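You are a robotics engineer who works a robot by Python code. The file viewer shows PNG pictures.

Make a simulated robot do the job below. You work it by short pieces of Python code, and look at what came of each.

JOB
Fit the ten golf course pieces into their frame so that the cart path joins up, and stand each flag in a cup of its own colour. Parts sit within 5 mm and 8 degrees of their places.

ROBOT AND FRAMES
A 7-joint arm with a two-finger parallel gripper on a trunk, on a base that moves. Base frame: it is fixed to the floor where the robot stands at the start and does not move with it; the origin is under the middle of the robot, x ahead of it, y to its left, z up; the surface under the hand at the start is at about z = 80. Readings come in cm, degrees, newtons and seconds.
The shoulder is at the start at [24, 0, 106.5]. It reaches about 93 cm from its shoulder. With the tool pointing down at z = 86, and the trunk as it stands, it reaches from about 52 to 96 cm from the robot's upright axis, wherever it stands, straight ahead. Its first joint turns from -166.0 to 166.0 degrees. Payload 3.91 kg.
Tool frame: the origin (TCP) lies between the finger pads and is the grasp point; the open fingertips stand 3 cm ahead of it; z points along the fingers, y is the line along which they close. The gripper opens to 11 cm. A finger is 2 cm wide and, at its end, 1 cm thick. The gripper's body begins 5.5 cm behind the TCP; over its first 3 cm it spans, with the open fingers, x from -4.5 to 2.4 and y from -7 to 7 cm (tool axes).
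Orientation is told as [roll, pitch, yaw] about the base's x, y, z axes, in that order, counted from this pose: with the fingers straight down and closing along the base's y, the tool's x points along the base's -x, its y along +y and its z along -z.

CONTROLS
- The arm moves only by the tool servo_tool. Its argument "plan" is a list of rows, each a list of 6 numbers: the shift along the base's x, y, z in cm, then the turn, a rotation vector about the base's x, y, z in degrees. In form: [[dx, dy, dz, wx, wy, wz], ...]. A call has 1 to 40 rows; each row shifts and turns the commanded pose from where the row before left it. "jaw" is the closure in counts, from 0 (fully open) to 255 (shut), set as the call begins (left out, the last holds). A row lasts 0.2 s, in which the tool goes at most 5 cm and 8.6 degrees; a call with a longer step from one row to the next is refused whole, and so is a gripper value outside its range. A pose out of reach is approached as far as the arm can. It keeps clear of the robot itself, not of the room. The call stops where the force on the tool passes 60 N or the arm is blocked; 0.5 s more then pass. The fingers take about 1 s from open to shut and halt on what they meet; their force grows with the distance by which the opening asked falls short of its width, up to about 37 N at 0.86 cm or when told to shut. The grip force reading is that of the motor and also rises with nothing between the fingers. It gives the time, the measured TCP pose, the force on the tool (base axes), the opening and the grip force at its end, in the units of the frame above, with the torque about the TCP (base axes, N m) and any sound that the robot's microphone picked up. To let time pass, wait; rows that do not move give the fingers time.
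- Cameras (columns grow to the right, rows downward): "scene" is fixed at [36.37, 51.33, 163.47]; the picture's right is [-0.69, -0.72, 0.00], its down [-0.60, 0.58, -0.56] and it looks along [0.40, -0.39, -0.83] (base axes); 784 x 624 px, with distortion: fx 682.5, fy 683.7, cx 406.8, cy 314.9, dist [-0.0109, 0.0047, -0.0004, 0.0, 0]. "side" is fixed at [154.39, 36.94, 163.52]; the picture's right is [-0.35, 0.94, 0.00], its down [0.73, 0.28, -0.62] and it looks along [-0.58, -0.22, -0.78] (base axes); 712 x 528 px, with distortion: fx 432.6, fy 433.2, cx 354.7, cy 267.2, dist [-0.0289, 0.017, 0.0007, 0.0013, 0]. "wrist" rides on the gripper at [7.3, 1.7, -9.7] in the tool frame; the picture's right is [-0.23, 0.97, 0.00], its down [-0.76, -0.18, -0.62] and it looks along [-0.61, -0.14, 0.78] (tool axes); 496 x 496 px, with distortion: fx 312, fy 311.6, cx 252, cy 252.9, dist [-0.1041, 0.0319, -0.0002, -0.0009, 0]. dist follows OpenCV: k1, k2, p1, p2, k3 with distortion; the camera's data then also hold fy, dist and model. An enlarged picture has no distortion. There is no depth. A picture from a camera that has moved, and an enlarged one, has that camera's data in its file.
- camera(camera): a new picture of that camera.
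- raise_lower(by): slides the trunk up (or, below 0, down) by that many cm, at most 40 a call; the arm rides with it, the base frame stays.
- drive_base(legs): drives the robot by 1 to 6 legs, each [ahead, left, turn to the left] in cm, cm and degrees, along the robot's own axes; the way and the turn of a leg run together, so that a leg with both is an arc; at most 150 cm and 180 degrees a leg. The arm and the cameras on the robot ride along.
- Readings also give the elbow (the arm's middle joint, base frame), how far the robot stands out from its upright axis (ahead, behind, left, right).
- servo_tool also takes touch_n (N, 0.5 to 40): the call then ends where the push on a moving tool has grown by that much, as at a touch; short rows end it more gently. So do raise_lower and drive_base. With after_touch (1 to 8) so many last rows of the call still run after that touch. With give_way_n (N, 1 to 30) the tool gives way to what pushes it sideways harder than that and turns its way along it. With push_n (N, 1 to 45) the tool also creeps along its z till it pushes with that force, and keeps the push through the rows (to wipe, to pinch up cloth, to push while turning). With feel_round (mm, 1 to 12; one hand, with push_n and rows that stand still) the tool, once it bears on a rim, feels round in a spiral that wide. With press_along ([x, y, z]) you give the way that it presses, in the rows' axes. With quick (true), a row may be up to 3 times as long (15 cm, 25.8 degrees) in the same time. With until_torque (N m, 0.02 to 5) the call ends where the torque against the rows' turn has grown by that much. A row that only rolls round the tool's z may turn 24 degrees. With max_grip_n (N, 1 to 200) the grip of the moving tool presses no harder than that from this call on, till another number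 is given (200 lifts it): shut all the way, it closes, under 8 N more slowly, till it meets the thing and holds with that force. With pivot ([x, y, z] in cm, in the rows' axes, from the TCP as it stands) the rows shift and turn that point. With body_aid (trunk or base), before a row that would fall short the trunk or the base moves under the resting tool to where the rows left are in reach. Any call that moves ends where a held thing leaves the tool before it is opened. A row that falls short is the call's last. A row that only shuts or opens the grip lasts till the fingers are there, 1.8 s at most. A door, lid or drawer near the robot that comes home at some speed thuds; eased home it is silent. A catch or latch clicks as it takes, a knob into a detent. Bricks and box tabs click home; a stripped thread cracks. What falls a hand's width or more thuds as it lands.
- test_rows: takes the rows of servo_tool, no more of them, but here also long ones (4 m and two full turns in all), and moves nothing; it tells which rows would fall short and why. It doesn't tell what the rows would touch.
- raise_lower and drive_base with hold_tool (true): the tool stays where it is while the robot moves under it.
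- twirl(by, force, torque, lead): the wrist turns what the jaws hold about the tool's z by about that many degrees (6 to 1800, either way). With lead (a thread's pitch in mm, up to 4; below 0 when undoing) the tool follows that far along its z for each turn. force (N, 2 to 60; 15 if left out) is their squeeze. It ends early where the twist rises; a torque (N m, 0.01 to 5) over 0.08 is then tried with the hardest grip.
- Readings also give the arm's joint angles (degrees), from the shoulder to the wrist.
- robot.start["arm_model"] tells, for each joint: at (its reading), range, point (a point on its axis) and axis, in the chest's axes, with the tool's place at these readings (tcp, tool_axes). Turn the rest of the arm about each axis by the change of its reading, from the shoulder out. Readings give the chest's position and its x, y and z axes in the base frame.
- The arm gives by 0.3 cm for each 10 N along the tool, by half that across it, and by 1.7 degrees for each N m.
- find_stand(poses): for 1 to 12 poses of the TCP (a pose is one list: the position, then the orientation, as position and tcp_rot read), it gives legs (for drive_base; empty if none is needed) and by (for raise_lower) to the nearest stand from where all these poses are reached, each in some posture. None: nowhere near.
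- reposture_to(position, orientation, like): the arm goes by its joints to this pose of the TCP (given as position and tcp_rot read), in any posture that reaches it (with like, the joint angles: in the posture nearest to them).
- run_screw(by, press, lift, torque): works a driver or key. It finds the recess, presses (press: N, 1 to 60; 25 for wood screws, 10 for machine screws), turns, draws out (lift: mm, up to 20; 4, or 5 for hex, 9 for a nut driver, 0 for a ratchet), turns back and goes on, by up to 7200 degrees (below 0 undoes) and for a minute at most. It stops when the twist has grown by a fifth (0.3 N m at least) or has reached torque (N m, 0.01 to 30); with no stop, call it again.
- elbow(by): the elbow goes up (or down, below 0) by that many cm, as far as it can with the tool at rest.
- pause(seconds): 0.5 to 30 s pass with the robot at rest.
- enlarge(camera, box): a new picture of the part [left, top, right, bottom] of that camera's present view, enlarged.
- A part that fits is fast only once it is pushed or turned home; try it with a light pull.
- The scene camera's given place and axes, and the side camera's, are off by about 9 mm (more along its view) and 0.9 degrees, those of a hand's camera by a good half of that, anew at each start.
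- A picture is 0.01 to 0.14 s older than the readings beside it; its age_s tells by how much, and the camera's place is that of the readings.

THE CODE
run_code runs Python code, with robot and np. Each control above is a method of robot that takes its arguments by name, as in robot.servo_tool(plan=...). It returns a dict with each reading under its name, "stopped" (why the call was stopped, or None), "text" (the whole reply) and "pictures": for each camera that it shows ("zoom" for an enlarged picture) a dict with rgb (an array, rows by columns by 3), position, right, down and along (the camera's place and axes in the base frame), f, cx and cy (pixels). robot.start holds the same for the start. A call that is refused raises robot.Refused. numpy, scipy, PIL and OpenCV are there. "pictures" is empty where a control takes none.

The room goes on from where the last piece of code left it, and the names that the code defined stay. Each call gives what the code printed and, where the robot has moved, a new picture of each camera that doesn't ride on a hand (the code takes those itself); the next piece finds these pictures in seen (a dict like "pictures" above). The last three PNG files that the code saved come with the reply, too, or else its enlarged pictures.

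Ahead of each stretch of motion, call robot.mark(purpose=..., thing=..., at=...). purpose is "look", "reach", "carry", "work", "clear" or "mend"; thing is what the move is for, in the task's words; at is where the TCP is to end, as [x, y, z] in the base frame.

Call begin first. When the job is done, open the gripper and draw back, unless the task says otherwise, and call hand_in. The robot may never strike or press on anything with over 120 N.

Request:
begin()

```text
The code runs in /workdir/runs/start0.
time_s: 0.0
position: [67.35, -31.6, 105.62]
tcp_rot: [0.0, 0.1, 0.1]
contact_force: [-0.9, -0.4, -0.6]
wrist_torque: [-0.02, -0.02, 0.0]
finger_gap: 11.01
gripper_force: 0.1
joint angles: [78.9, 97.4, -68.6, 86.8, 96.7, -111.6, 10.6]
elbow: [33.87, -34.37, 112.54]
trunk travel left (down, up): [-58.0, 10.2]
robot x, y, heading: [0.27, -0.25, -0.1]
stands out: [71.9, 34.0, 34.0, 40.3]
chest position: [14.04, 0.13, 106.49]
chest axes: [[1.0, 0.0, 0.0], [0.0, 1.0, 0.0], [0.0, 0.0, 1.0]]
at 0 s; pictures: scene, side
```

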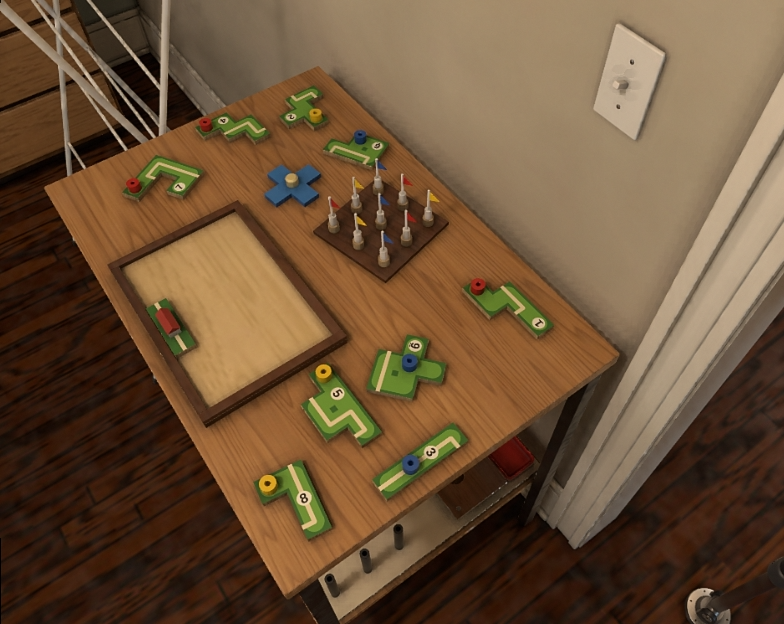

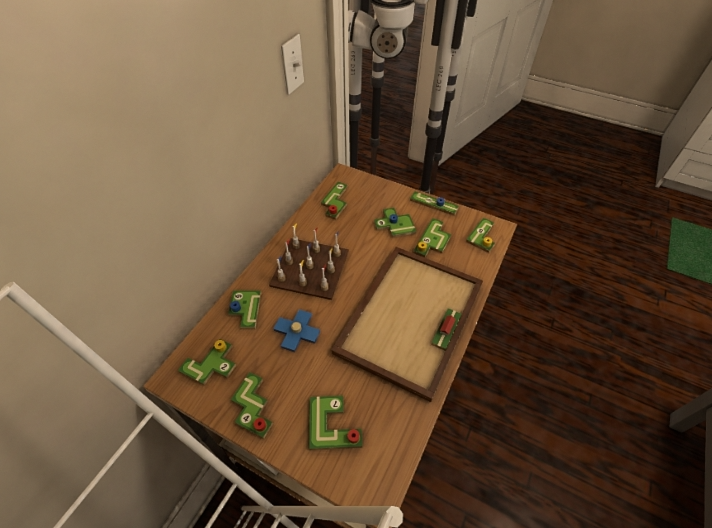

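```python
from PIL import Image
import cv2
print({k:v for k,v in robot.start.items() if k not in('pictures',)})
for k,p in robot.start['pictures'].items():
    print(k,{a:b for a,b in p.items() if a!='rgb'})
r=robot.camera(camera='wrist')
print(r['text'])
p=r['pictures']['wrist']
print({a:b for a,b in p.items() if a!='rgb'})
Image.fromarray(p['rgb']).save('w0.png')
```

```text
{'stopped': None, 'text': 'time_s: 0.0\nposition: [67.35, -31.6, 105.62]\ntcp_rot: [0.0, 0.1, 0.1]\ncontact_force: [-0.9, -0.4, -0.6]\nwrist_torque: [-0.02, -0.02, 0.0]\nfinger_gap: 11.01\ngripper_force: 0.1\njoint angles: [78.9, 97.4, -68.6, 86.8, 96.7, -111.6, 10.6]\nelbow: [33.87, -34.37, 112.54]\ntrunk travel left (down, up): [-58.0, 10.2]\nrobot x, y, heading: [0.27, -0.25, -0.1]\nstands out: [71.9, 34.0, 34.0, 40.3]\nchest position: [14.04, 0.13, 106.49]\nchest axes: [[1.0, 0.0, 0.0], [0.0, 1.0, 0.0], [0.0, 0.0, 1.0]]', 'time_s': 0.0, 'position': [67.35, -31.6, 105.62], 'tcp_rot': [0.0, 0.1, 0.1], 'contact_force': [-0.9, -0.4, -0.6], 'wrist_torque': [-0.02, -0.02, 0.0], 'finger_gap': 11.01, 'gripper_force': 0.1, 'joint angles': [78.9, 97.4, -68.6, 86.8, 96.7, -111.6, 10.6], 'elbow': [33.87, -34.37, 112.54], 'trunk travel left (down, up)': [-58.0, 10.2], 'robot x, y, heading': [0.27, -0.25, -0.1], 'stands out': [71.9, 34.0, 34.0, 40.3], 'chest position': [14.04, 0.13, 106.49], 'chest axes': [[1.0, 0.0, 0.0], [0.0, 1.0, 0.0], [0.0, 0.0, 1.0]], 'arm_model': {'at': [78.94, 97.44, -68.56, 86.77, 96.73, -111.65, 10.56], 'range': [[-164.0, 164.0], [-66.0, 124.0], [-147.0, 147.0], [2.0, 147.0], [-164.0, 164.0], [-115.0, 115.0], [-172.0, 172.0]], 'point': [[10.0, 0.0, 10.0], [10.0, 0.0, 0.0], [12.06, -10.51, 1.4], [20.04, -34.24, 5.94], [31.06, -35.75, 10.58], [53.43, -31.6, 19.61], [53.43, -31.6, 12.61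]], 'axis': [[0.0, 0.0, -1.0], [-0.9814, -0.1919, 0.0], [0.1903, -0.9731, 0.1295], [-0.3818, 0.0482, 0.923], [0.9137, 0.1699, 0.3691], [0.1827, -0.9832, 0.0001], [0.0002, 0.0, -1.0]], 'slides': [False, False, False, False, False, False, False], 'tcp': [53.43, -31.6, -0.89], 'tool_axes': [[-1.0, 0.0005, -0.0002], [0.0005, 1.0, 0.0], [0.0002, 0.0, -1.0]]}}
scene {'position': array([ 36.37,  51.33, 163.47]), 'right': array([-0.6941, -0.7199,  0.    ]), 'down': array([-0.5966,  0.5752, -0.5597]), 'along': array([ 0.4029, -0.3885, -0.8287]), 'f': 682.5, 'cx': 406.8, 'cy': 314.9, 'fy': 683.7, 'dist': array([-0.0109,  0.0047, -0.0004,  0.    ,  0.    ]), 'model': 'radial', 'age_s': 0.071}
wrist {'position': array([ 60.18, -29.93, 115.45]), 'right': array([2.274e-01, 9.738e-01, 2.000e-04]), 'down': array([ 0.7615, -0.1779,  0.6233]), 'along': array([ 0.607 , -0.1415, -0.7819]), 'f': 312.0, 'cx': 252.0, 'cy': 252.9, 'fy': 311.6, 'dist': array([-0.1041,  0.0319, -0.0002, -0.0009,  0.    ]), 'model': 'radial', 'age_s': 0.025}
side {'position': array([154.39,  36.94, 163.52]), 'right': array([-0.3517,  0.9361,  0.    ]), 'down': array([ 0.7345,  0.2759, -0.62  ]), 'along': array([-0.5804, -0.218 , -0.7846]), 'f': 432.6, 'cx': 354.7, 'cy': 267.2, 'fy': 433.2, 'dist': array([-0.0289,  0.017 ,  0.0007,  0.0013,  0.    ]), 'model': 'radial', 'age_s': 0.054}
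taken
{'position': array([ 60.18, -29.93, 115.45]), 'right': array([2.274e-01, 9.738e-01, 2.000e-04]), 'down': array([ 0.7615, -0.1779,  0.6233]), 'along': array([ 0.607 , -0.1415, -0.7819]), 'f': 312.0, 'cx': 252.0, 'cy': 252.9, 'fy': 311.6, 'dist': array([-0.1041,  0.0319, -0.0002, -0.0009,  0.    ]), 'model': 'radial', 'age_s': 0.025}
at 0 s; pictures: w0.png
```

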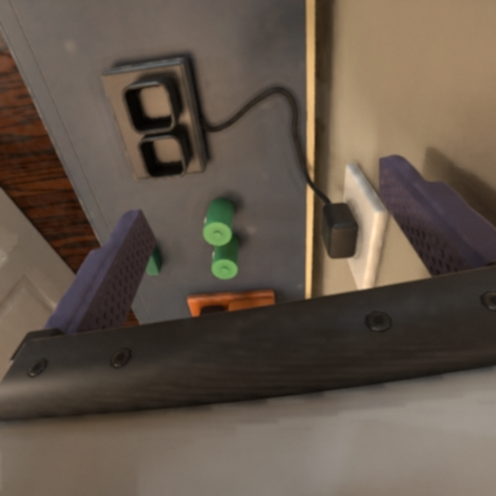

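```python
def zoom(cam,box,name=None):
    r=robot.enlarge(camera=cam,box=box)
    p=r['pictures']['zoom']
    if name: Image.fromarray(p['rgb']).save(name)
    return p
z1=zoom('side',[280,0,560,220],'z1.png')
z2=zoom('scene',[520,300,784,624],'z2.png')
z3=zoom('side',[480,0,712,528],'z3.png')
print({a:b for a,b in z1.items() if a!='rgb'},z1['rgb'].shape)
```

```text
{'position': array([154.39,  36.94, 163.52]), 'right': array([-0.3517,  0.9361,  0.    ]), 'down': array([ 0.7345,  0.2759, -0.62  ]), 'along': array([-0.5804, -0.218 , -0.7846]), 'f': 1021.3, 'cx': 200.6, 'cy': 637.2, 'age_s': 0.054} (526, 712, 3)
at 0 s; pictures: z1.png, z2.png, z3.png
```

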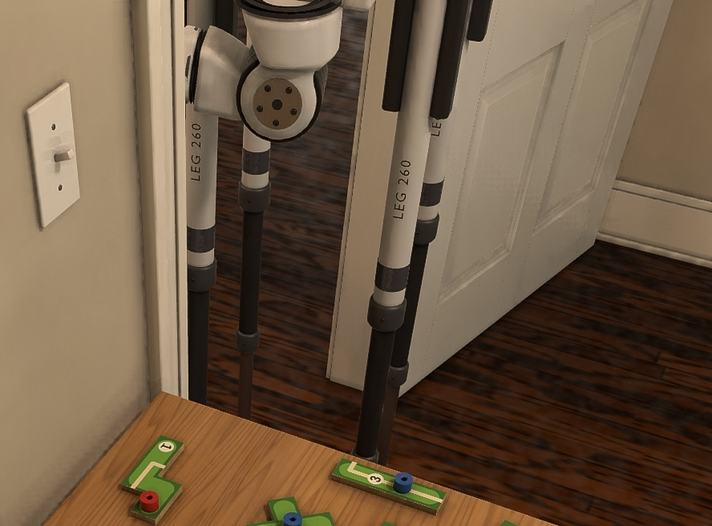

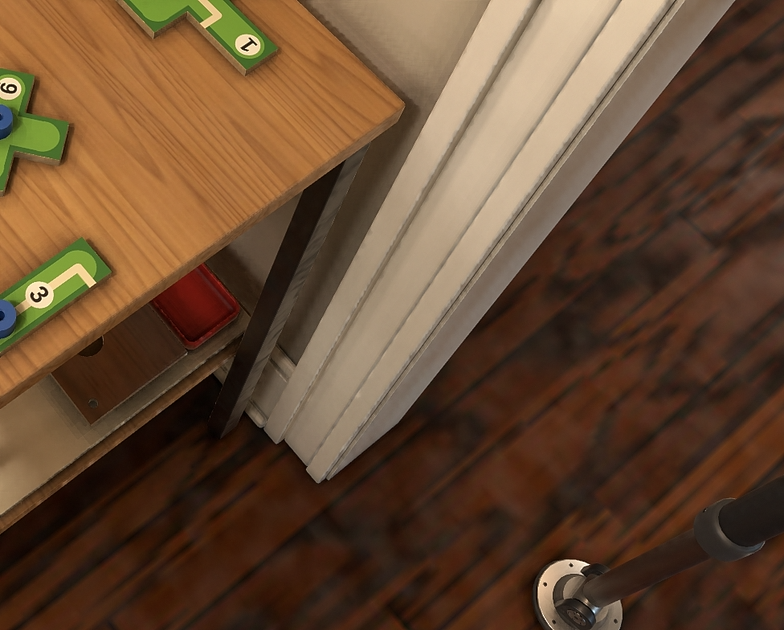

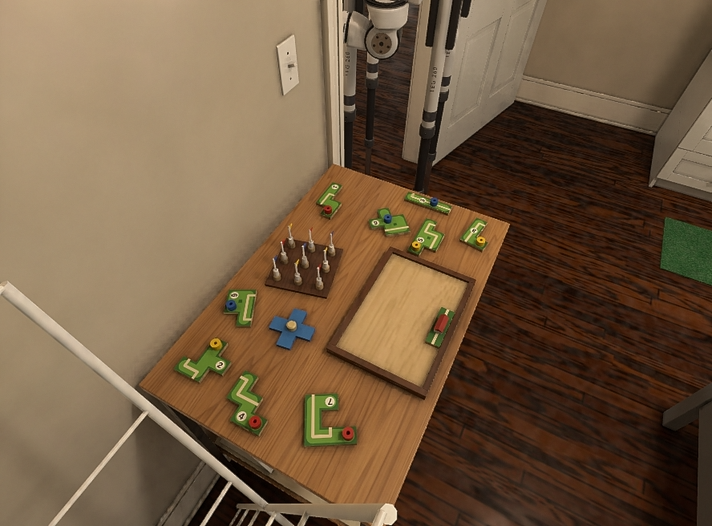

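```python
import pickle
Z={'scene':[],'side':[]}
# tiles of the scene camera
def tiles(cam,x0,y0,x1,y1,w,h,sx,sy):
    out=[]
    for y in range(y0,y1,sy):
        for x in range(x0,x1,sx):
            out.append(zoom(cam,[x,y,x+w,y+h]))
    return out
Z['scene']=tiles('scene',30,50,560,520,176,140,130,105)
Z['side']=tiles('side',130,150,470,440,136,100,100,72)
print(len(Z['scene']),len(Z['side']),Z['scene'][0]['rgb'].shape,Z['scene'][0]['f'],Z['side'][0]['f'])
def proj(p,P):
    P=np.asarray(P,float); d=P-p['position']
    x=d@p['right'];y=d@p['down'];z=d@p['along']
    x=x/z;y=y/z
    if 'dist' in p and p['dist'] is not None:
        k1,k2,p1,p2,k3=p['dist']; r2=x*x+y*y
        s=1+k1*r2+k2*r2*r2+k3*r2**3
        x,y=x*s+2*p1*x*y+p2*(r2+2*x*x),y*s+p1*(r2+2*y*y)+2*p2*x*y
    return np.stack([p['cx']+p['f']*x,p['cy']+p.get('fy',p['f'])*y],-1)
def ray(p,uv):
    uv=np.asarray(uv,float)
    x=(uv[...,0]-p['cx'])/p['f'];y=(uv[...,1]-p['cy'])/p.get('fy',p['f'])
    if 'dist' in p and p['dist'] is not None:
        k1,k2,p1,p2,k3=p['dist'];x0,y0=x.copy(),y.copy()
        for _ in range(20):
            r2=x*x+y*y;s=1+k1*r2+k2*r2*r2+k3*r2**3
            x=(x0-(2*p1*x*y+p2*(r2+2*x*x)))/s;y=(y0-(p1*(r2+2*y*y)+2*p2*x*y))/s
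    return x[...,None]*p['right']+y[...,None]*p['down']+p['along']
def onz(p,uv,z):
    d=ray(p,uv);t=(z-p['position'][2])/d[...,2]
    return p['position']+t[...,None]*d
def tri(obs):
    A=np.zeros((3,3));b=np.zeros(3)
    for p,uv in obs:
        d=ray(p,uv);d/=np.linalg.norm(d);M=np.eye(3)-np.outer(d,d);A+=M;b+=M@p['position']
    X=np.linalg.solve(A,b)
    return X,[np.round(proj(p,X)-np.array(uv),1) for p,uv in obs]
S0=robot.start['pictures']['scene'];D0=robot.start['pictures']['side']
for a,b in [((620,356),(339,163)),((288,597),(518,223)),((319,67),(145,386)),((477,285),(333,209)),((267,483),(488,241)),((133,185),(353,436)),((315,115),(220,344))]:
    print(tri([(S0,a),(D0,b)]))
def mosaic(pics,org,ex,ey,W,H,res,z):
    # org: world xy of top-left; ex: world dir of image right; ey: world dir of image down
    u,v=np.meshgrid(np.arange(int(W*res))/res,np.arange(int(H*res))/res)
    P=np.stack([org[0]+u*ex[0]+v*ey[0],org[1]+u*ex[1]+v*ey[1],np.full(u.shape,z)],-1)
    out=np.zeros(u.shape+(3,),np.uint8);best=np.zeros(u.shape)
    for p in pics:
        q=proj(p,P).astype(np.float32);h,w=p['rgb'].shape[:2]
        m=np.minimum(np.minimum(q[...,0],w-1-q[...,0]),np.minimum(q[...,1],h-1-q[...,1]))
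        m[((P-p['position'])@p['along'])<=0]=-1
        im=cv2.remap(p['rgb'],q[...,0],q[...,1],cv2.INTER_CUBIC)
        k=m>best;out[k]=im[k];best[k]=m[k]
    return out
a=np.radians(-8);ex=-np.array([np.cos(a),np.sin(a)]);ey=np.array([-np.sin(a),np.cos(a)])
org=np.array([137,-22])
Image.fromarray(mosaic(Z['scene'],org,ex,ey,92,64,16,77)).save('m_scene.png')
Image.fromarray(mosaic(Z['side'],org,ex,ey,92,64,16,77)).save('m_side.png')
```

```text
Traceback (most recent call last):
  File "code3", line 11, in <module>
    Z['side']=tiles('side',130,150,470,440,136,100,100,72)
              ~~~~~^^^^^^^^^^^^^^^^^^^^^^^^^^^^^^^^^^^^^^^
  File "code3", line 8, in tiles
    out.append(zoom(cam,[x,y,x+w,y+h]))
               ~~~~^^^^^^^^^^^^^^^^^^^
  File "code2", line 2, in zoom
    r=robot.enlarge(camera=cam,box=box)
Refused: 538 is not a number from 0 to 528
at 0 s; pictures: 044_zoom.png, 045_zoom.png, 046_zoom.png
```

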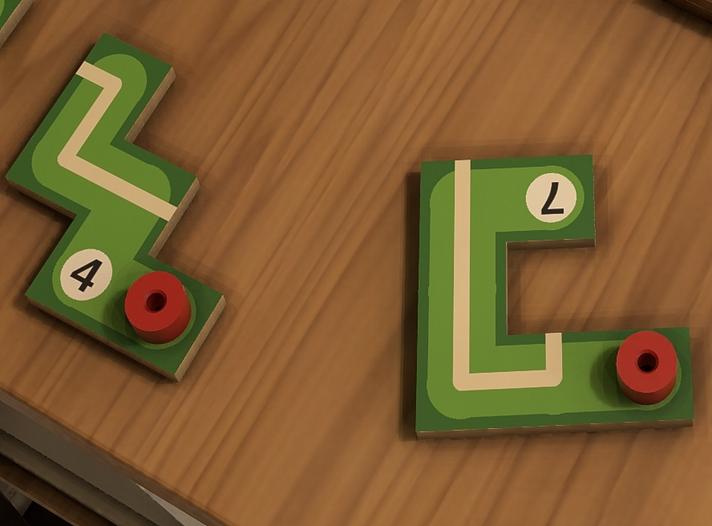

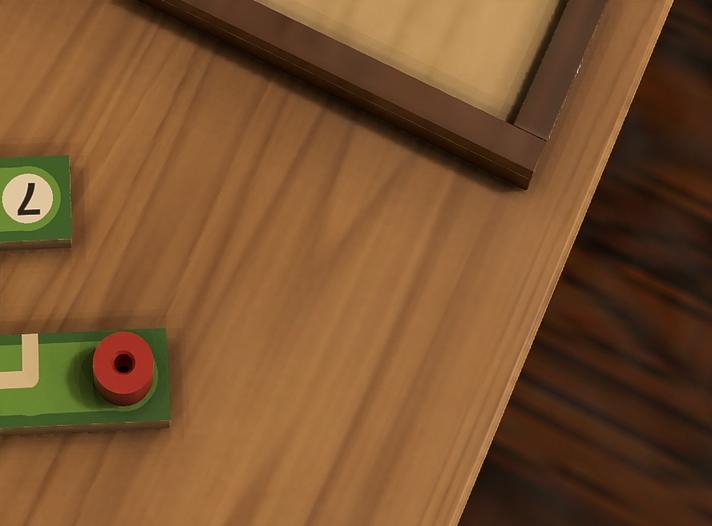

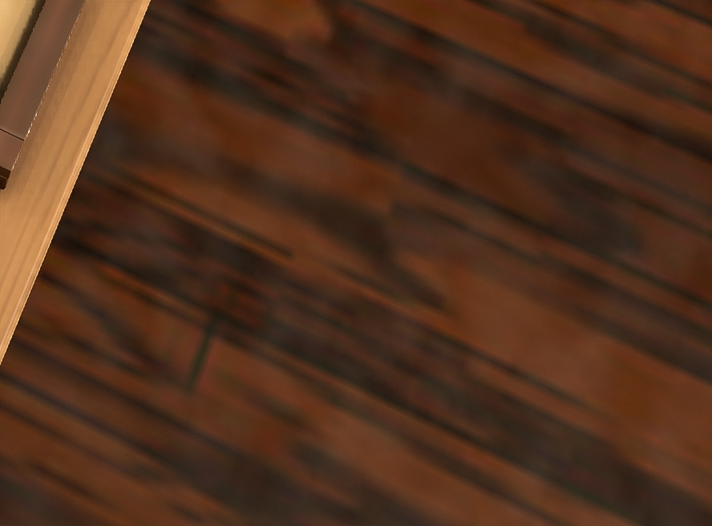

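```python
Z['side']=tiles('side',130,150,470,430,136,100,100,72)
print(len(Z['scene']),len(Z['side']),Z['scene'][0]['rgb'].shape,Z['scene'][0]['f'],Z['side'][0]['f'])
def proj(p,P):
    P=np.asarray(P,float); d=P-p['position']
    x=d@p['right'];y=d@p['down'];z=d@p['along']
    x=x/z;y=y/z
    if 'dist' in p and p['dist'] is not None:
        k1,k2,p1,p2,k3=p['dist']; r2=x*x+y*y
        s=1+k1*r2+k2*r2*r2+k3*r2**3
        x,y=x*s+2*p1*x*y+p2*(r2+2*x*x),y*s+p1*(r2+2*y*y)+2*p2*x*y
    return np.stack([p['cx']+p['f']*x,p['cy']+p.get('fy',p['f'])*y],-1)
def ray(p,uv):
    uv=np.asarray(uv,float)
    x=np.asarray((uv[...,0]-p['cx'])/p['f']);y=np.asarray((uv[...,1]-p['cy'])/p.get('fy',p['f']))
    if 'dist' in p and p['dist'] is not None:
        k1,k2,p1,p2,k3=p['dist'];x0,y0=x.copy(),y.copy()
        for _ in range(20):
            r2=x*x+y*y;s=1+k1*r2+k2*r2*r2+k3*r2**3
            x,y=(x0-(2*p1*x*y+p2*(r2+2*x*x)))/s,(y0-(p1*(r2+2*y*y)+2*p2*x*y))/s
    x=np.asarray(x);y=np.asarray(y)
    return x[...,None]*p['right']+y[...,None]*p['down']+p['along']
def onz(p,uv,z):
    d=ray(p,uv);t=np.asarray((z-p['position'][2])/d[...,2])
    return p['position']+t[...,None]*d
def tri(obs):
    A=np.zeros((3,3));b=np.zeros(3)
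    for p,uv in obs:
        d=ray(p,uv);d/=np.linalg.norm(d);M=np.eye(3)-np.outer(d,d);A+=M;b+=M@p['position']
    X=np.linalg.solve(A,b)
    return X,[np.round(proj(p,X)-np.array(uv),1) for p,uv in obs]
np.set_printoptions(precision=2,suppress=True,linewidth=160)
S0=robot.start['pictures']['scene'];D0=robot.start['pictures']['side']
for a,b in [((620,356),(339,163)),((288,597),(518,223)),((319,67),(145,386)),((477,285),(333,209)),((267,483),(488,241)),((133,185),(353,436)),((315,115),(220,344))]:
    print(tri([(S0,a),(D0,b)]))
def mosaic(pics,org,ex,ey,W,H,res,z):
    u,v=np.meshgrid(np.arange(int(W*res))/res,np.arange(int(H*res))/res)
    P=np.stack([org[0]+u*ex[0]+v*ey[0],org[1]+u*ex[1]+v*ey[1],np.full(u.shape,z)],-1)
    out=np.zeros(u.shape+(3,),np.uint8);best=np.zeros(u.shape)
    for p in pics:
        q=proj(p,P).astype(np.float32);h,w=p['rgb'].shape[:2]
        m=np.minimum(np.minimum(q[...,0],w-1-q[...,0]),np.minimum(q[...,1],h-1-q[...,1]))
        m[((P-p['position'])@p['along'])<=0]=-1
        im=cv2.remap(p['rgb'],q[...,0],q[...,1],cv2.INTER_CUBIC)
        k=m>best;out[k]=im[k];best[k]=m[k]
    return out
a=np.radians(-8);ex=-np.array([np.cos(a),np.sin(a)]);ey=np.array([-np.sin(a),np.cos(a)])
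org=np.array([137,-22])
Image.fromarray(mosaic(Z['scene'],org,ex,ey,92,64,16,77)).save('m_scene.png')
Image.fromarray(mosaic(Z['side'],org,ex,ey,92,64,16,77)).save('m_side.png')
```

```text
25 16 (630, 784, 3) 3020.5 2228.1
(array([51.58, -7.2 , 75.95]), [array([-0.9,  0.9]), array([-0.4, -0.4])])
(array([59.16, 49.63, 76.5 ]), [array([-2.5,  1.8]), array([-1.2, -0.4])])
(array([135.43, -18.7 ,  75.82]), [array([-1.7,  2. ]), array([-2. , -1.5])])
(array([74.11,  0.09, 78.55]), [array([-1.,  1.]), array([-0.6, -0.5])])
(array([71.25, 42.86, 78.89]), [array([-1.4,  1. ]), array([-0.8, -0.3])])
(array([130.12,  27.11,  78.33]), [array([-1.9,  1.1]), array([-1.7, -1. ])])
(array([122.04,  -7.19,  78.48]), [array([-0.8,  0.9]), array([-0.8, -0.6])])
at 0 s; pictures: m_scene.png, m_side.png
```

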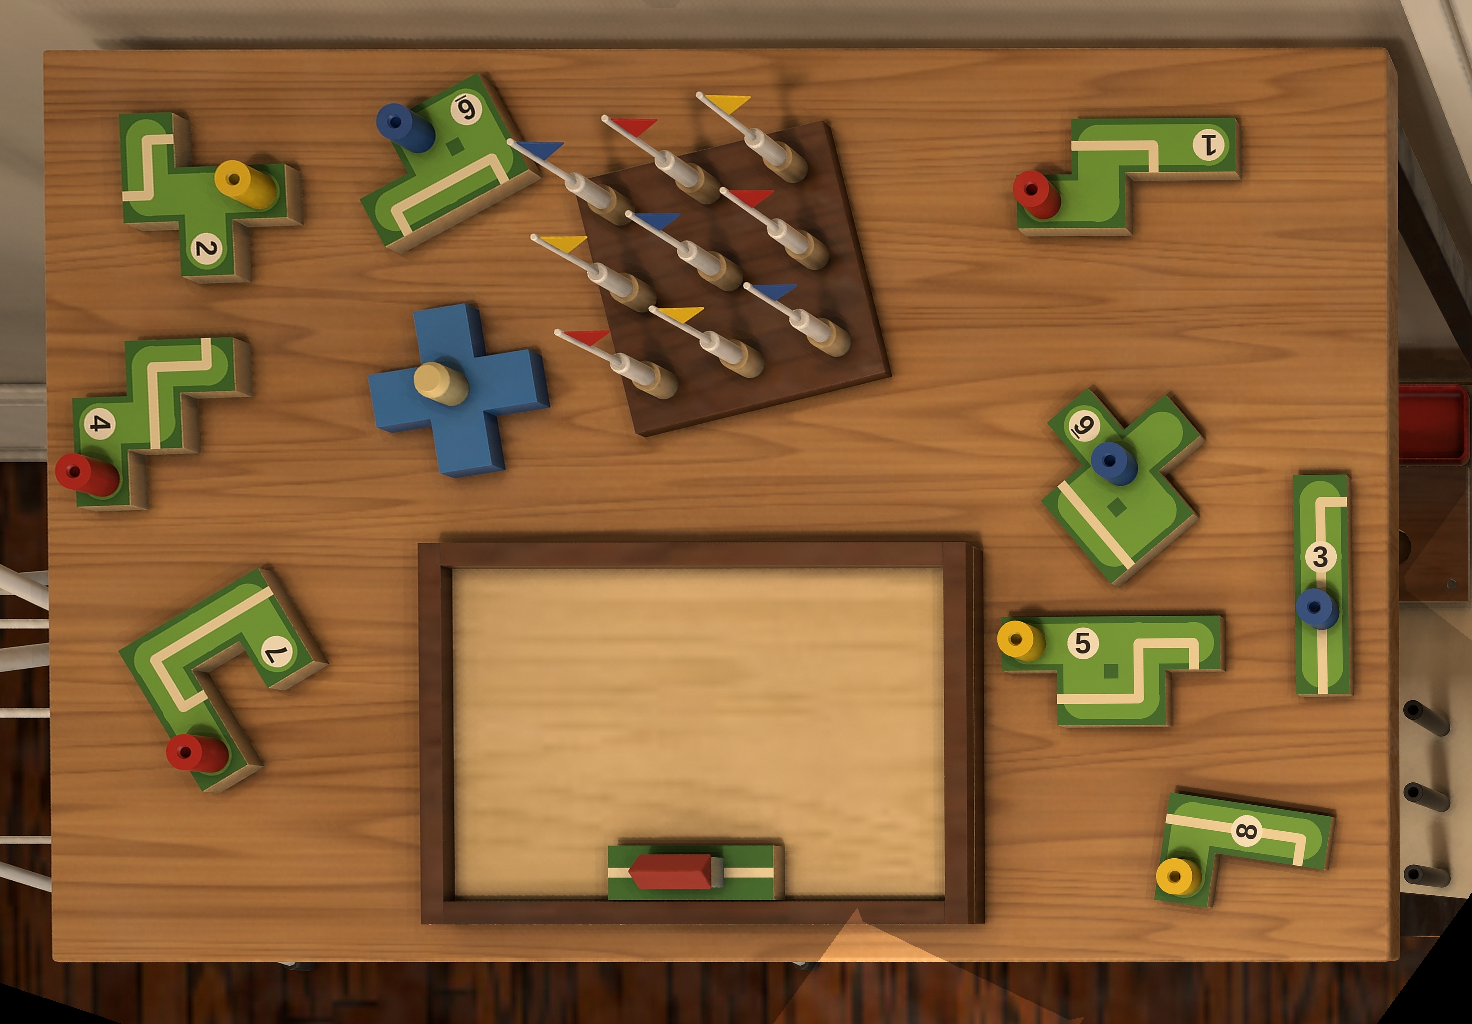

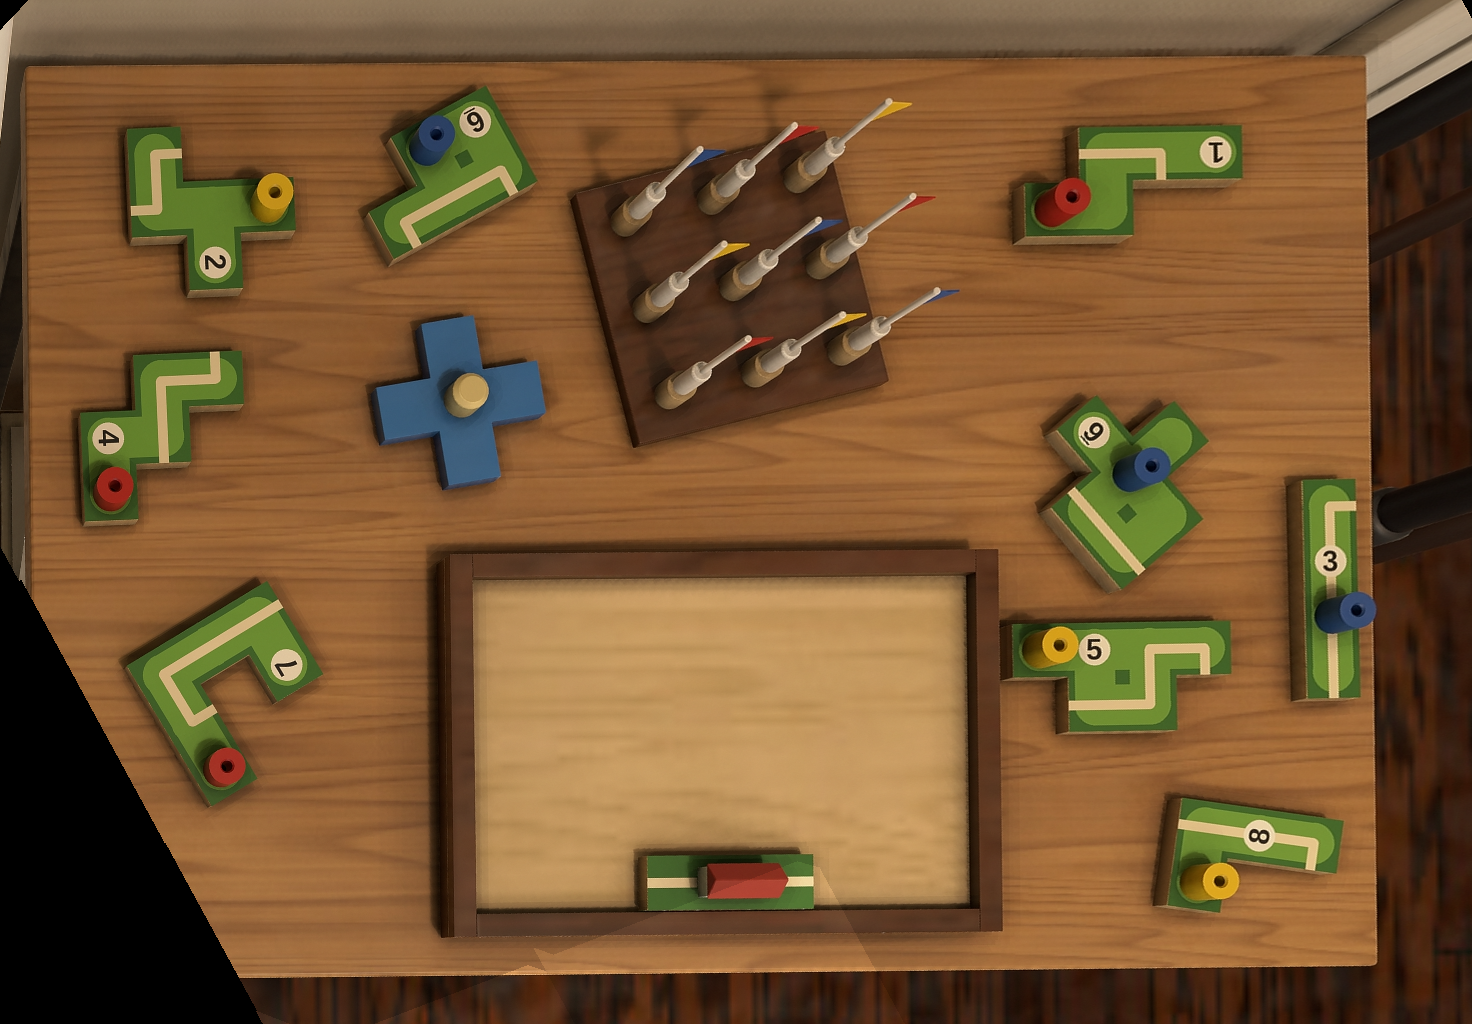

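```python
PIE={
 1:dict(c=[(1,0),(2,0),(3,0),(0,1),(1,1)],cup=(0,1),col='red',ends=[((1,0),(-1,0)),((2,0),(0,1))],path=[(1,0),(2,0)],num=(3,0)),
 2:dict(c=[(0,0),(0,1),(1,1),(2,1),(1,2)],cup=(2,1),col='yellow',ends=[((0,0),(1,0)),((0,1),(-1,0))],path=[(0,0),(0,1)],num=(1,2)),
 3:dict(c=[(0,0),(0,1),(0,2),(0,3)],cup=(0,2),col='blue',ends=[((0,0),(1,0)),((0,3),(0,1))],path=[(0,0),(0,1),(0,2),(0,3)],num=(0,1)),
 4:dict(c=[(1,0),(2,0),(0,1),(1,1),(0,2)],cup=(0,2),col='red',ends=[((2,0),(0,-1)),((1,1),(0,1))],path=[(2,0),(1,0),(1,1)],num=(0,1)),
 5:dict(c=[(0,0),(1,0),(2,0),(3,0),(1,1),(2,1)],cup=(0,0),col='yellow',ends=[((1,1),(-1,0)),((3,0),(0,1))],path=[(1,1),(2,1),(2,0),(3,0)],num=(1,0)),
 6:dict(c=[(1,0),(2,0),(0,1),(1,1),(2,1)],cup=(1,0),col='blue',ends=[((0,1),(0,1)),((2,1),(0,1))],path=[(0,1),(1,1),(2,1)],num=(2,0)),
 7:dict(c=[(0,0),(0,1),(0,2),(1,0),(1,2),(2,2)],cup=(2,2),col='red',ends=[((0,0),(0,-1)),((1,2),(0,-1))],path=[(0,0),(0,1),(0,2),(1,2)],num=(1,0)),
 8:dict(c=[(0,0),(1,0),(2,0),(0,1)],cup=(0,1),col='yellow',ends=[((0,0),(-1,0)),((2,0),(0,1))],path=[(0,0),(1,0),(2,0)],num=(1,0)),
 9:dict(c=[(0,1),(1,0),(1,1),(2,1),(1,2),(2,2)],cup=(1,1),col='blue',ends=[((1,2),(-1,0)),((2,2),(1,0))],path=[(1,2),(2,2)],num=(0,1)),
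 0:dict(c=[(1,0),(0,1),(1,1),(2,1),(1,2)],cup=(1,1),col='pond',ends=[],path=[],num=None)}
def rk(v,k):
    x,y=v
    for _ in range(k%4): x,y=-y,x
    return (x,y)
free={(i,j) for i in range(9) for j in range(6)}-{(3,5),(4,5),(5,5)}
opts={}
for n,d in PIE.items():
    opts[n]=[]
    for k in range(1 if n==0 else 4):
        cs=[rk((c[0]-d['cup'][0],c[1]-d['cup'][1]),k) for c in d['c']]
        for (i,j) in free:
            s=frozenset((i+a,j+b) for a,b in cs)
            if s<=free:
                ends=[((i+rk((c[0]-d['cup'][0],c[1]-d['cup'][1]),k)[0],j+rk((c[0]-d['cup'][0],c[1]-d['cup'][1]),k)[1]),rk(e,k)) for c,e in d['ends']]
                opts[n].append((s,k,(i,j),ends))
sols=[]
def dfs(rem,left,cur):
    if not rem: sols.append(dict(cur));return
    c=min(rem)
    for n in left:
        for o in opts[n]:
            if c in o[0] and o[0]<=rem:
                cur[n]=o;dfs(rem-o[0],left-{n},cur);del cur[n]
dfs(frozenset(free),frozenset(PIE),{})
print(len(sols))
good=[]
for s in sols:
    E=[e for o in s.values() for e in o[3]]+[((3,5),(-1,0)),((5,5),(1,0))]
    m=sum((((c[0]+d[0],c[1]+d[1]),(-d[0],-d[1])) in E) for c,d in E)
    if m>=16:
        print(m,{n:(o[1],o[2]) for n,o in s.items()})
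        g=[['#']*9 for _ in range(6)]
        for n,o in s.items():
            for i,j in o[0]: g[j][i]=str(n)
        print('\n'.join(' '.join(r) for r in g))
        if m==20: good.append(s)
def floor(p,z):
    im=mosaic([p],np.array([220,-120]),np.array([-1,0]),np.array([0,1]),380,320,3,z)
    for x in range(-150,221,50):
        cv2.line(im,((220-x)*3,0),((220-x)*3,960),(0,255,255),1);cv2.putText(im,'x%d'%x,((220-x)*3+2,15),0,0.5,(0,255,255))
    for y in range(-100,201,50):
        cv2.line(im,(0,(y+120)*3),(1140,(y+120)*3),(0,255,255),1);cv2.putText(im,'y%d'%y,(2,(y+120)*3-2),0,0.5,(0,255,255))
    return im
Image.fromarray(floor(S0,0)).save('f1.png');Image.fromarray(floor(D0,0)).save('f2.png')
```

```text
2
20 {3: (0, (0, 2)), 2: (3, (1, 2)), 1: (2, (3, 4)), 4: (3, (3, 2)), 5: (0, (2, 0)), 0: (0, (4, 3)), 6: (2, (6, 2)), 9: (0, (6, 4)), 7: (2, (6, 0)), 8: (1, (7, 3))}
3 4 5 5 5 5 7 7 7
3 4 4 5 5 6 6 6 7
3 2 4 4 0 6 6 7 7
3 2 2 0 0 0 9 8 8
2 2 1 1 0 9 9 9 8
1 1 1 # # # 9 9 8
16 {3: (2, (0, 1)), 2: (3, (1, 2)), 1: (2, (3, 4)), 4: (3, (3, 2)), 5: (0, (2, 0)), 0: (0, (4, 3)), 6: (2, (6, 2)), 9: (0, (6, 4)), 7: (2, (6, 0)), 8: (1, (7, 3))}
3 4 5 5 5 5 7 7 7
3 4 4 5 5 6 6 6 7
3 2 4 4 0 6 6 7 7
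3 2 2 0 0 0 9 8 8
2 2 1 1 0 9 9 9 8
1 1 1 # # # 9 9 8
at 0 s; pictures: f1.png, f2.png
```

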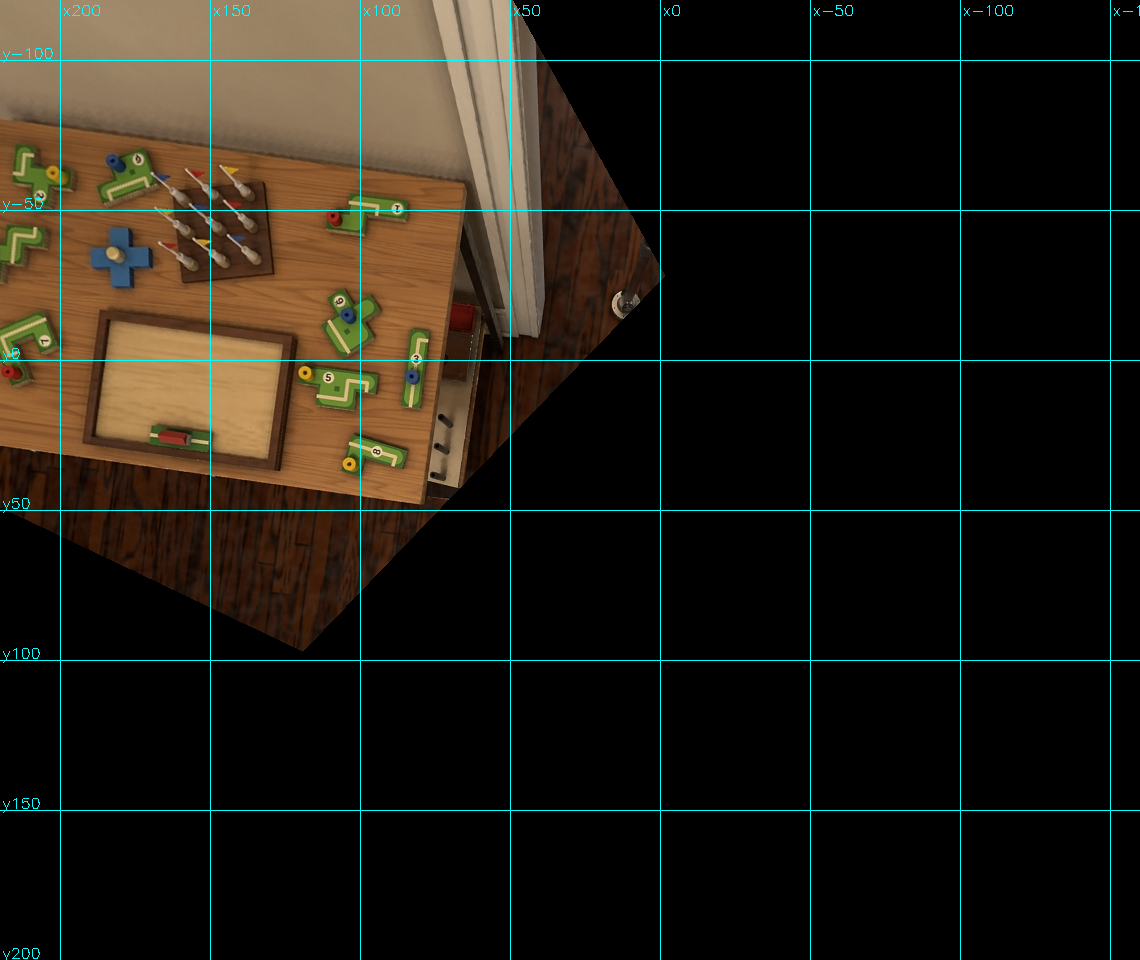

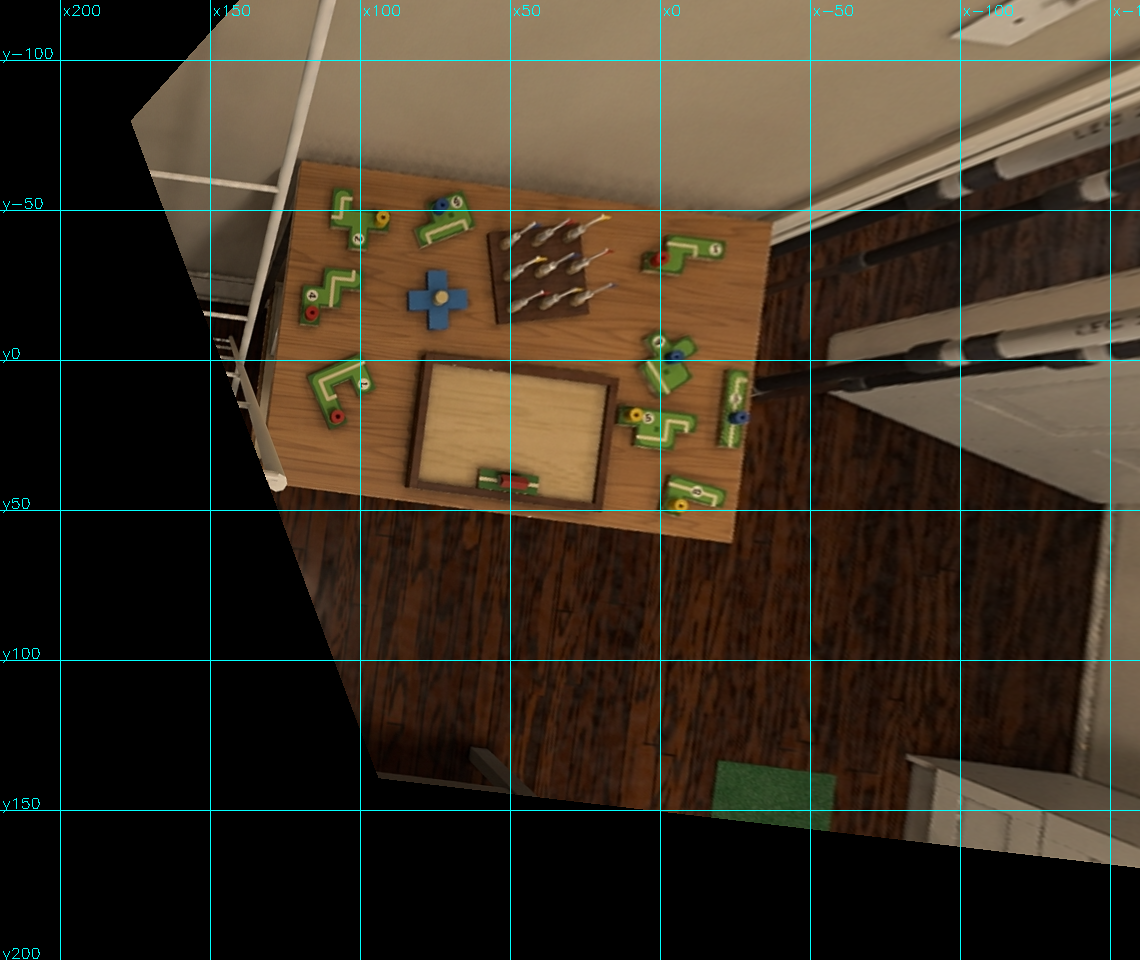

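```python
SOL={n:(o[1],o[2]) for n,o in good[0].items()}
za=zoom('side',[560,360,712,528],'z1.png')
zb=zoom('side',[0,260,420,528],'z2.png')
zc=zoom('scene',[0,0,260,210],'z3.png')
for uv in [(670,420),(712,397),(697,440),(700,527)]:
    print(uv,[onz(D0,uv,z) for z in (0,45,75)])
W0=robot.camera(camera='wrist')['pictures']['wrist']
for uv in [(310,10),(310,150),(308,290),(318,150),(0,20),(60,170),(110,270),(0,190),(75,275)]:
    print(uv,[onz(W0,uv,z) for z in (0,76,80)])
```

```text
(670, 420) [array([ 60.4 , 129.35,   0.  ]), array([ 86.27, 103.92,  45.  ]), array([103.51,  86.96,  75.  ])]
(712, 397) [array([ 44.76, 145.47,   0.  ]), array([ 74.93, 115.6 ,  45.  ]), array([95.04, 95.69, 75.  ])]
(697, 440) [array([ 64.94, 138.13,   0.  ]), array([ 89.56, 110.29,  45.  ]), array([105.97,  91.72,  75.  ])]
(700, 527) [array([ 95.26, 135.87,   0.  ]), array([111.53, 108.65,  45.  ]), array([122.38,  90.5 ,  75.  ])]
(310, 10) [array([ 62.1 , -12.25,   0.  ]), array([ 60.83, -23.89,  76.  ]), array([ 60.77, -24.5 ,  80.  ])]
(310, 150) [array([106.17, -18.04,   0.  ]), array([ 75.9 , -25.87,  76.  ]), array([ 74.3 , -26.28,  80.  ])]
(308, 290) [array([180.84, -27.82,   0.  ]), array([101.41, -29.21,  76.  ]), array([ 97.23, -29.28,  80.  ])]
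(318, 150) [array([106.82, -15.06,   0.  ]), array([ 76.12, -24.85,  76.  ]), array([ 74.5 , -25.36,  80.  ])]
(0, 20) [array([  41.17, -106.22,    0.  ]), array([ 53.68, -56.  ,  76.  ]), array([ 54.34, -53.36,  80.  ])]
(60, 170) [array([  90.36, -116.63,    0.  ]), array([ 70.49, -59.56,  76.  ]), array([ 69.45, -56.55,  80.  ])]
(110, 270) [array([ 144.26, -123.23,    0.  ]), array([ 88.91, -61.81,  76.  ]), array([ 86.  , -58.58,  80.  ])]
(0, 190) [array([  91.47, -148.38,    0.  ]), array([ 70.87, -70.4 ,  76.  ]), array([ 69.79, -66.3 ,  80.  ])]
(75, 275) [array([ 143.23, -143.53,    0.  ]), array([ 88.56, -68.75,  76.  ]), array([ 85.68, -64.81,  80.  ])]
at 0 s; pictures: z1.png, z2.png, z3.png
```

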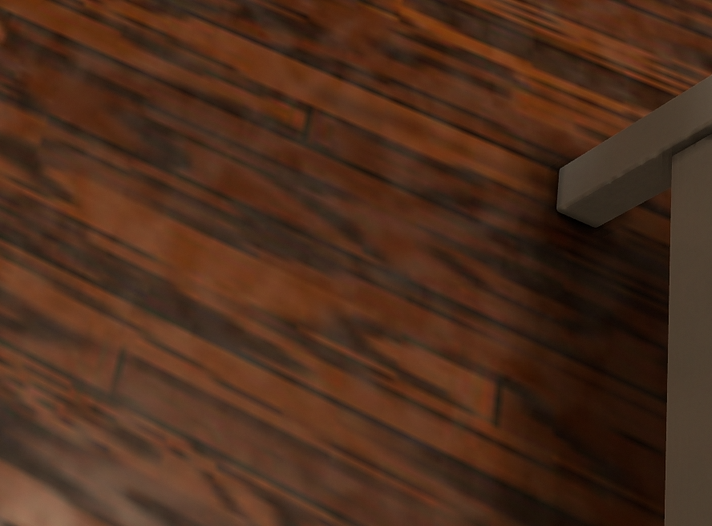

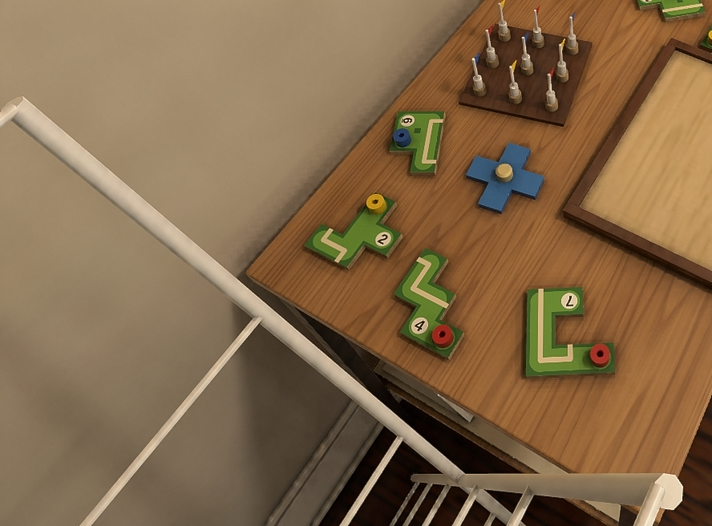

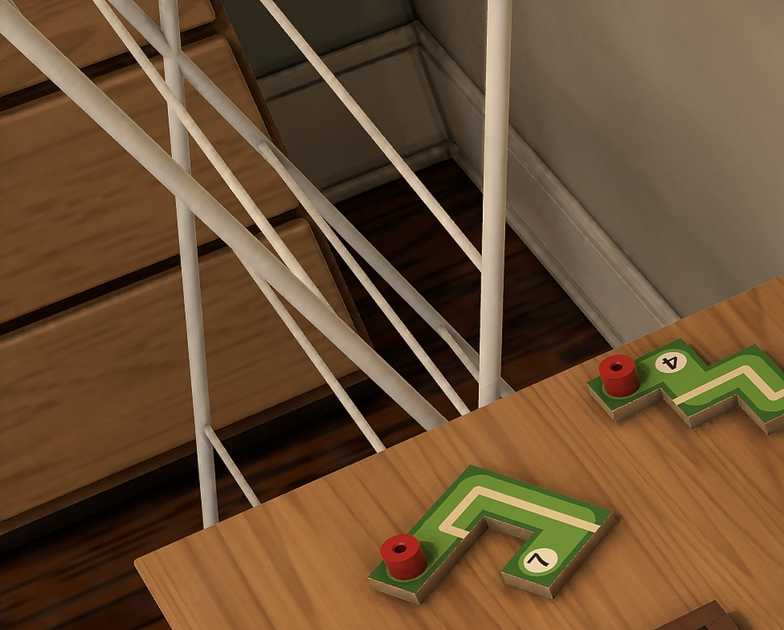

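```python
from scipy.spatial.transform import Rotation as Rot
def T(rows):
    try: return robot.test_rows(plan=rows)
    except robot.Refused as e: return {'text':'REF '+str(e)}
p0=np.array(robot.start['position'])
r=T([[0,31.6,0,0,0,0],[0,0,-25,0,0,0]]+[[-2,0,0,0,0,0]]*14)
print(r)
r=T([[0,31.6,0,0,0,0],[0,0,-25,0,0,0],[18,0,0,0,0,0]]+[[1,0,0,0,0,0]]*14)
print(r['text'])
r=T([[-8,31.6,0,0,0,0],[0,0,-25,0,0,0]]+[[0,0,0,0,0,15]]*16)
print(r['text'])
r=T([[-8,31.6,0,0,0,0],[0,0,-25,0,0,0]]+[[0,0,0,0,0,-15]]*16)
print(r['text'])
```

```text
{'stopped': None, 'text': 'would fall short: row 11, 12, 13, 14, 15, 16 (row 11: joint 4 at its end (1 is at the shoulder); short by 1.4 cm and 0.0 degrees; the last pose is in reach with the trunk moved by -30.0 cm; with body_aid the robot looks for a place from which the rows are in reach)', 'would fall short': 'row 11, 12, 13, 14, 15, 16 (row 11: joint 4 at its end (1 is at the shoulder); short by 1.4 cm and 0.0 degrees; the last pose is in reach with the trunk moved by -30.0 cm; with body_aid the robot looks for a place from which the rows are in reach)', 'pictures': {}}
would fall short: row 14, 15, 16, 17 (row 14: the arm is stretched; short by 0.3 cm and 0.0 degrees; no clear posture reaches the last pose from here; it does with the base 10.0 cm ahead and 0.0 to the left; it does with the tool turned by [0.0, -30.0, 0.0] degrees about the base axes; with body_aid the robot looks for a place from which the rows are in reach)
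every row is in reach
would fall short: row 10, 11, 12, 13, 14, 15, 16, 17, 18 (row 10: joint 6, 7 at its end (1 is at the shoulder); short by 0.1 cm and 5.0 degrees; another posture of the arm reaches the last pose; with body_aid the robot looks for a place from which the rows are in reach)
at 0 s; pictures: scene, side
```

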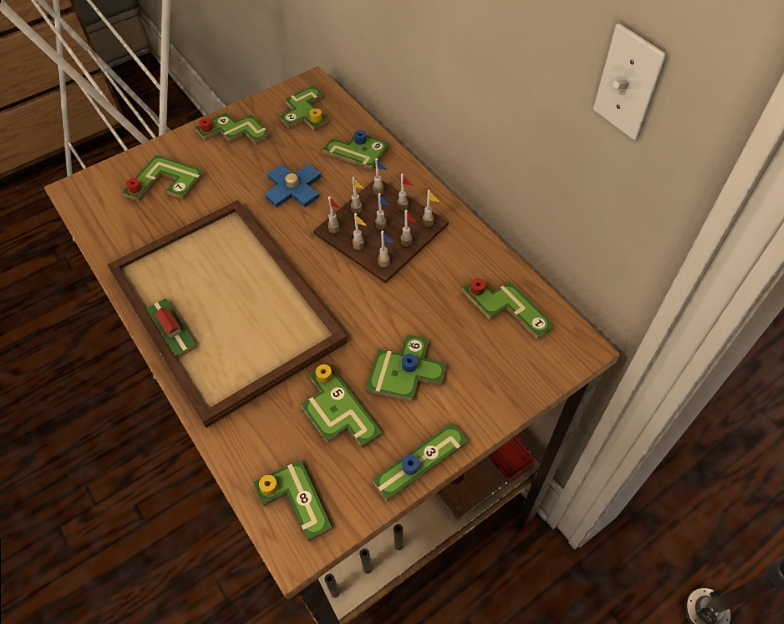

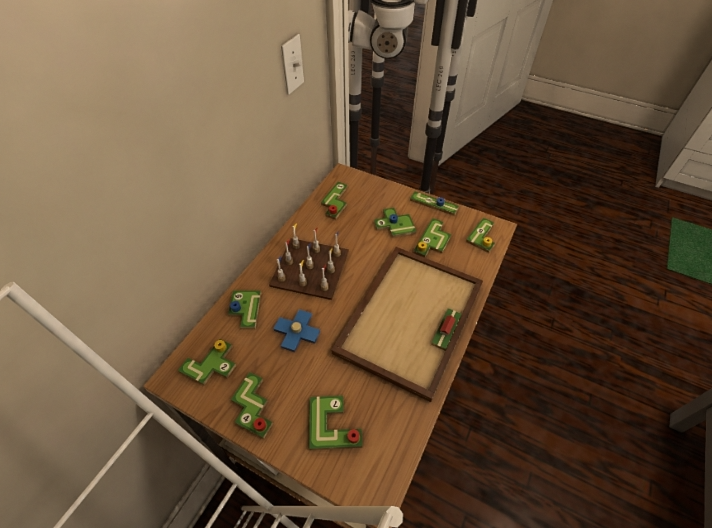

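```python
def R2(a):
    a=np.radians(a);return np.array([[np.cos(a),-np.sin(a)],[np.sin(a),np.cos(a)]])
def leg_to(s,t):
    dth=t[2]-s[2];d=R2(-s[2])@(np.array(t[:2])-np.array(s[:2]))
    h=np.radians(dth)/2
    k=1 if abs(h)<1e-6 else h/np.sin(h)
    v=k*R2(-dth/2)@d
    return [float(v[0]),float(v[1]),float(dth)]
def sim(s,legs,mode='arc'):
    out=[];s=np.array(s,float)
    for l in legs:
        for f in np.linspace(0,1,30):
            if mode=='arc':
                h=np.radians(l[2]*f)/2;k=1 if abs(h)<1e-6 else np.sin(h)/h
                d=R2(s[2]+l[2]*f/2)@np.array(l[:2])*f*k
            else: d=R2(s[2])@np.array(l[:2])*f
            out.append([s[0]+d[0],s[1]+d[1],s[2]+l[2]*f])
        s=np.array(out[-1])
    return np.array(out)
def pd(poly,p): return -cv2.pointPolygonTest(np.array(poly,np.float32),(float(p[0]),float(p[1])),True)
wall=[(40.5,-7.5),(38.5,-22.5),(50,-24),(50,-22),(200,-42),(200,-29),(52,-8.5)]
door=[(-55,-8),(-53,10),(-145,50),(-150,-10)]
table=[(51.5,-7.2),(59.2,49.6),(143,38.2),(135.4,-18.7)]
bed=[(57,128),(200,108),(200,200),(67,200)]
def clear(path):
    res={}
    for s in path:
        for nm,pt,rad,obs in [('body',(0,0),34,dict(wall=wall,door=door,table=table,bed=bed)),('hand',(67.35,-31.6),7,dict(wall=wall,door=door)),('fore',(50,-35),6,dict(wall=wall,door=door)),('elbow',(34,-34.4),6.5,dict(wall=wall,door=door)),('upper',(28,-15),6.5,dict(wall=wall,door=door))]:
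            q=s[:2]+R2(s[2])@np.array(pt)
            for k,o in obs.items(): res[nm,k]=min(res.get((nm,k),1e9),round(pd(o,q)-rad,1))
    return res
way=[(0,0,0),(-3,12,-45),(25,84,-80),(111.7,85.6,-97.7)]
legs=[leg_to(a,b) for a,b in zip(way,way[1:])];print(np.array(legs))
P=sim((0,0,0),legs);print(clear(P[:30]));print(clear(P[30:]))
print(np.array([np.r_[s,s[:2]+R2(s[2])@np.array([67.35,-31.6])] for s in P[::6]]))
print(clear(sim((0,0,0),legs[:1],'lin')))
```

```text
[[ -7.56  10.2  -45.  ]
 [-51.74  59.   -35.  ]
 [  0.14  87.06 -17.7 ]]
{('body', 'wall'): 7.2, ('body', 'door'): 15.8, ('body', 'table'): 18.0, ('body', 'bed'): 96.6, ('hand', 'wall'): 0.2, ('hand', 'door'): 85.0, ('fore', 'wall'): 5.0, ('fore', 'door'): 68.4, ('elbow', 'wall'): 6.2, ('elbow', 'door'): 52.5, ('upper', 'wall'): 4.9, ('upper', 'door'): 55.6}
{('body', 'wall'): 13.7, ('body', 'door'): 16.0, ('body', 'table'): 4.2, ('body', 'bed'): 0.4, ('hand', 'wall'): 20.7, ('hand', 'door'): 51.4, ('fore', 'wall'): 31.9, ('fore', 'door'): 43.9, ('elbow', 'wall'): 37.5, ('elbow', 'door'): 37.3, ('upper', 'wall'): 26.1, ('upper', 'door'): 50.8}
[[  0.     0.     0.    67.35 -31.6 ]
 [ -1.39   2.23  -9.31  59.96 -39.85]
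 [ -2.39   4.65 -18.62  51.34 -46.8 ]
 [ -2.99   7.2  -27.93  41.71 -52.26]
 [ -3.17   9.82 -37.24  31.32 -56.09]
 [ -3.    12.   -45.    22.28 -57.97]
 [ -0.92  28.09 -52.24  15.34 -44.51]
 [  3.17  43.79 -59.48  10.15 -30.28]
 [  9.21  58.85 -66.72   6.8  -15.51]
 [ 17.1   73.02 -73.97   5.34  -0.44]
 [ 25.    84.   -80.     5.58  12.19]
 [ 42.83  86.53 -83.66  18.86  16.1 ]
 [ 60.79  87.92 -87.32  32.37  19.16]
 [ 78.79  88.15 -90.99  46.04  21.36]
 [ 96.78  87.24 -94.65  59.83  22.67]]
{('body', 'wall'): 7.2, ('body', 'door'): 11.4, ('body', 'table'): 18.0, ('body', 'bed'): 100.3, ('hand', 'wall'): 0.2, ('hand', 'door'): 82.3, ('fore', 'wall'): 5.0, ('fore', 'door'): 65.6, ('elbow', 'wall'): 6.2, ('elbow', 'door'): 49.5, ('upper', 'wall'): 4.9, ('upper', 'door'): 51.4}
at 0 s; pictures: none, as the robot has not moved
```

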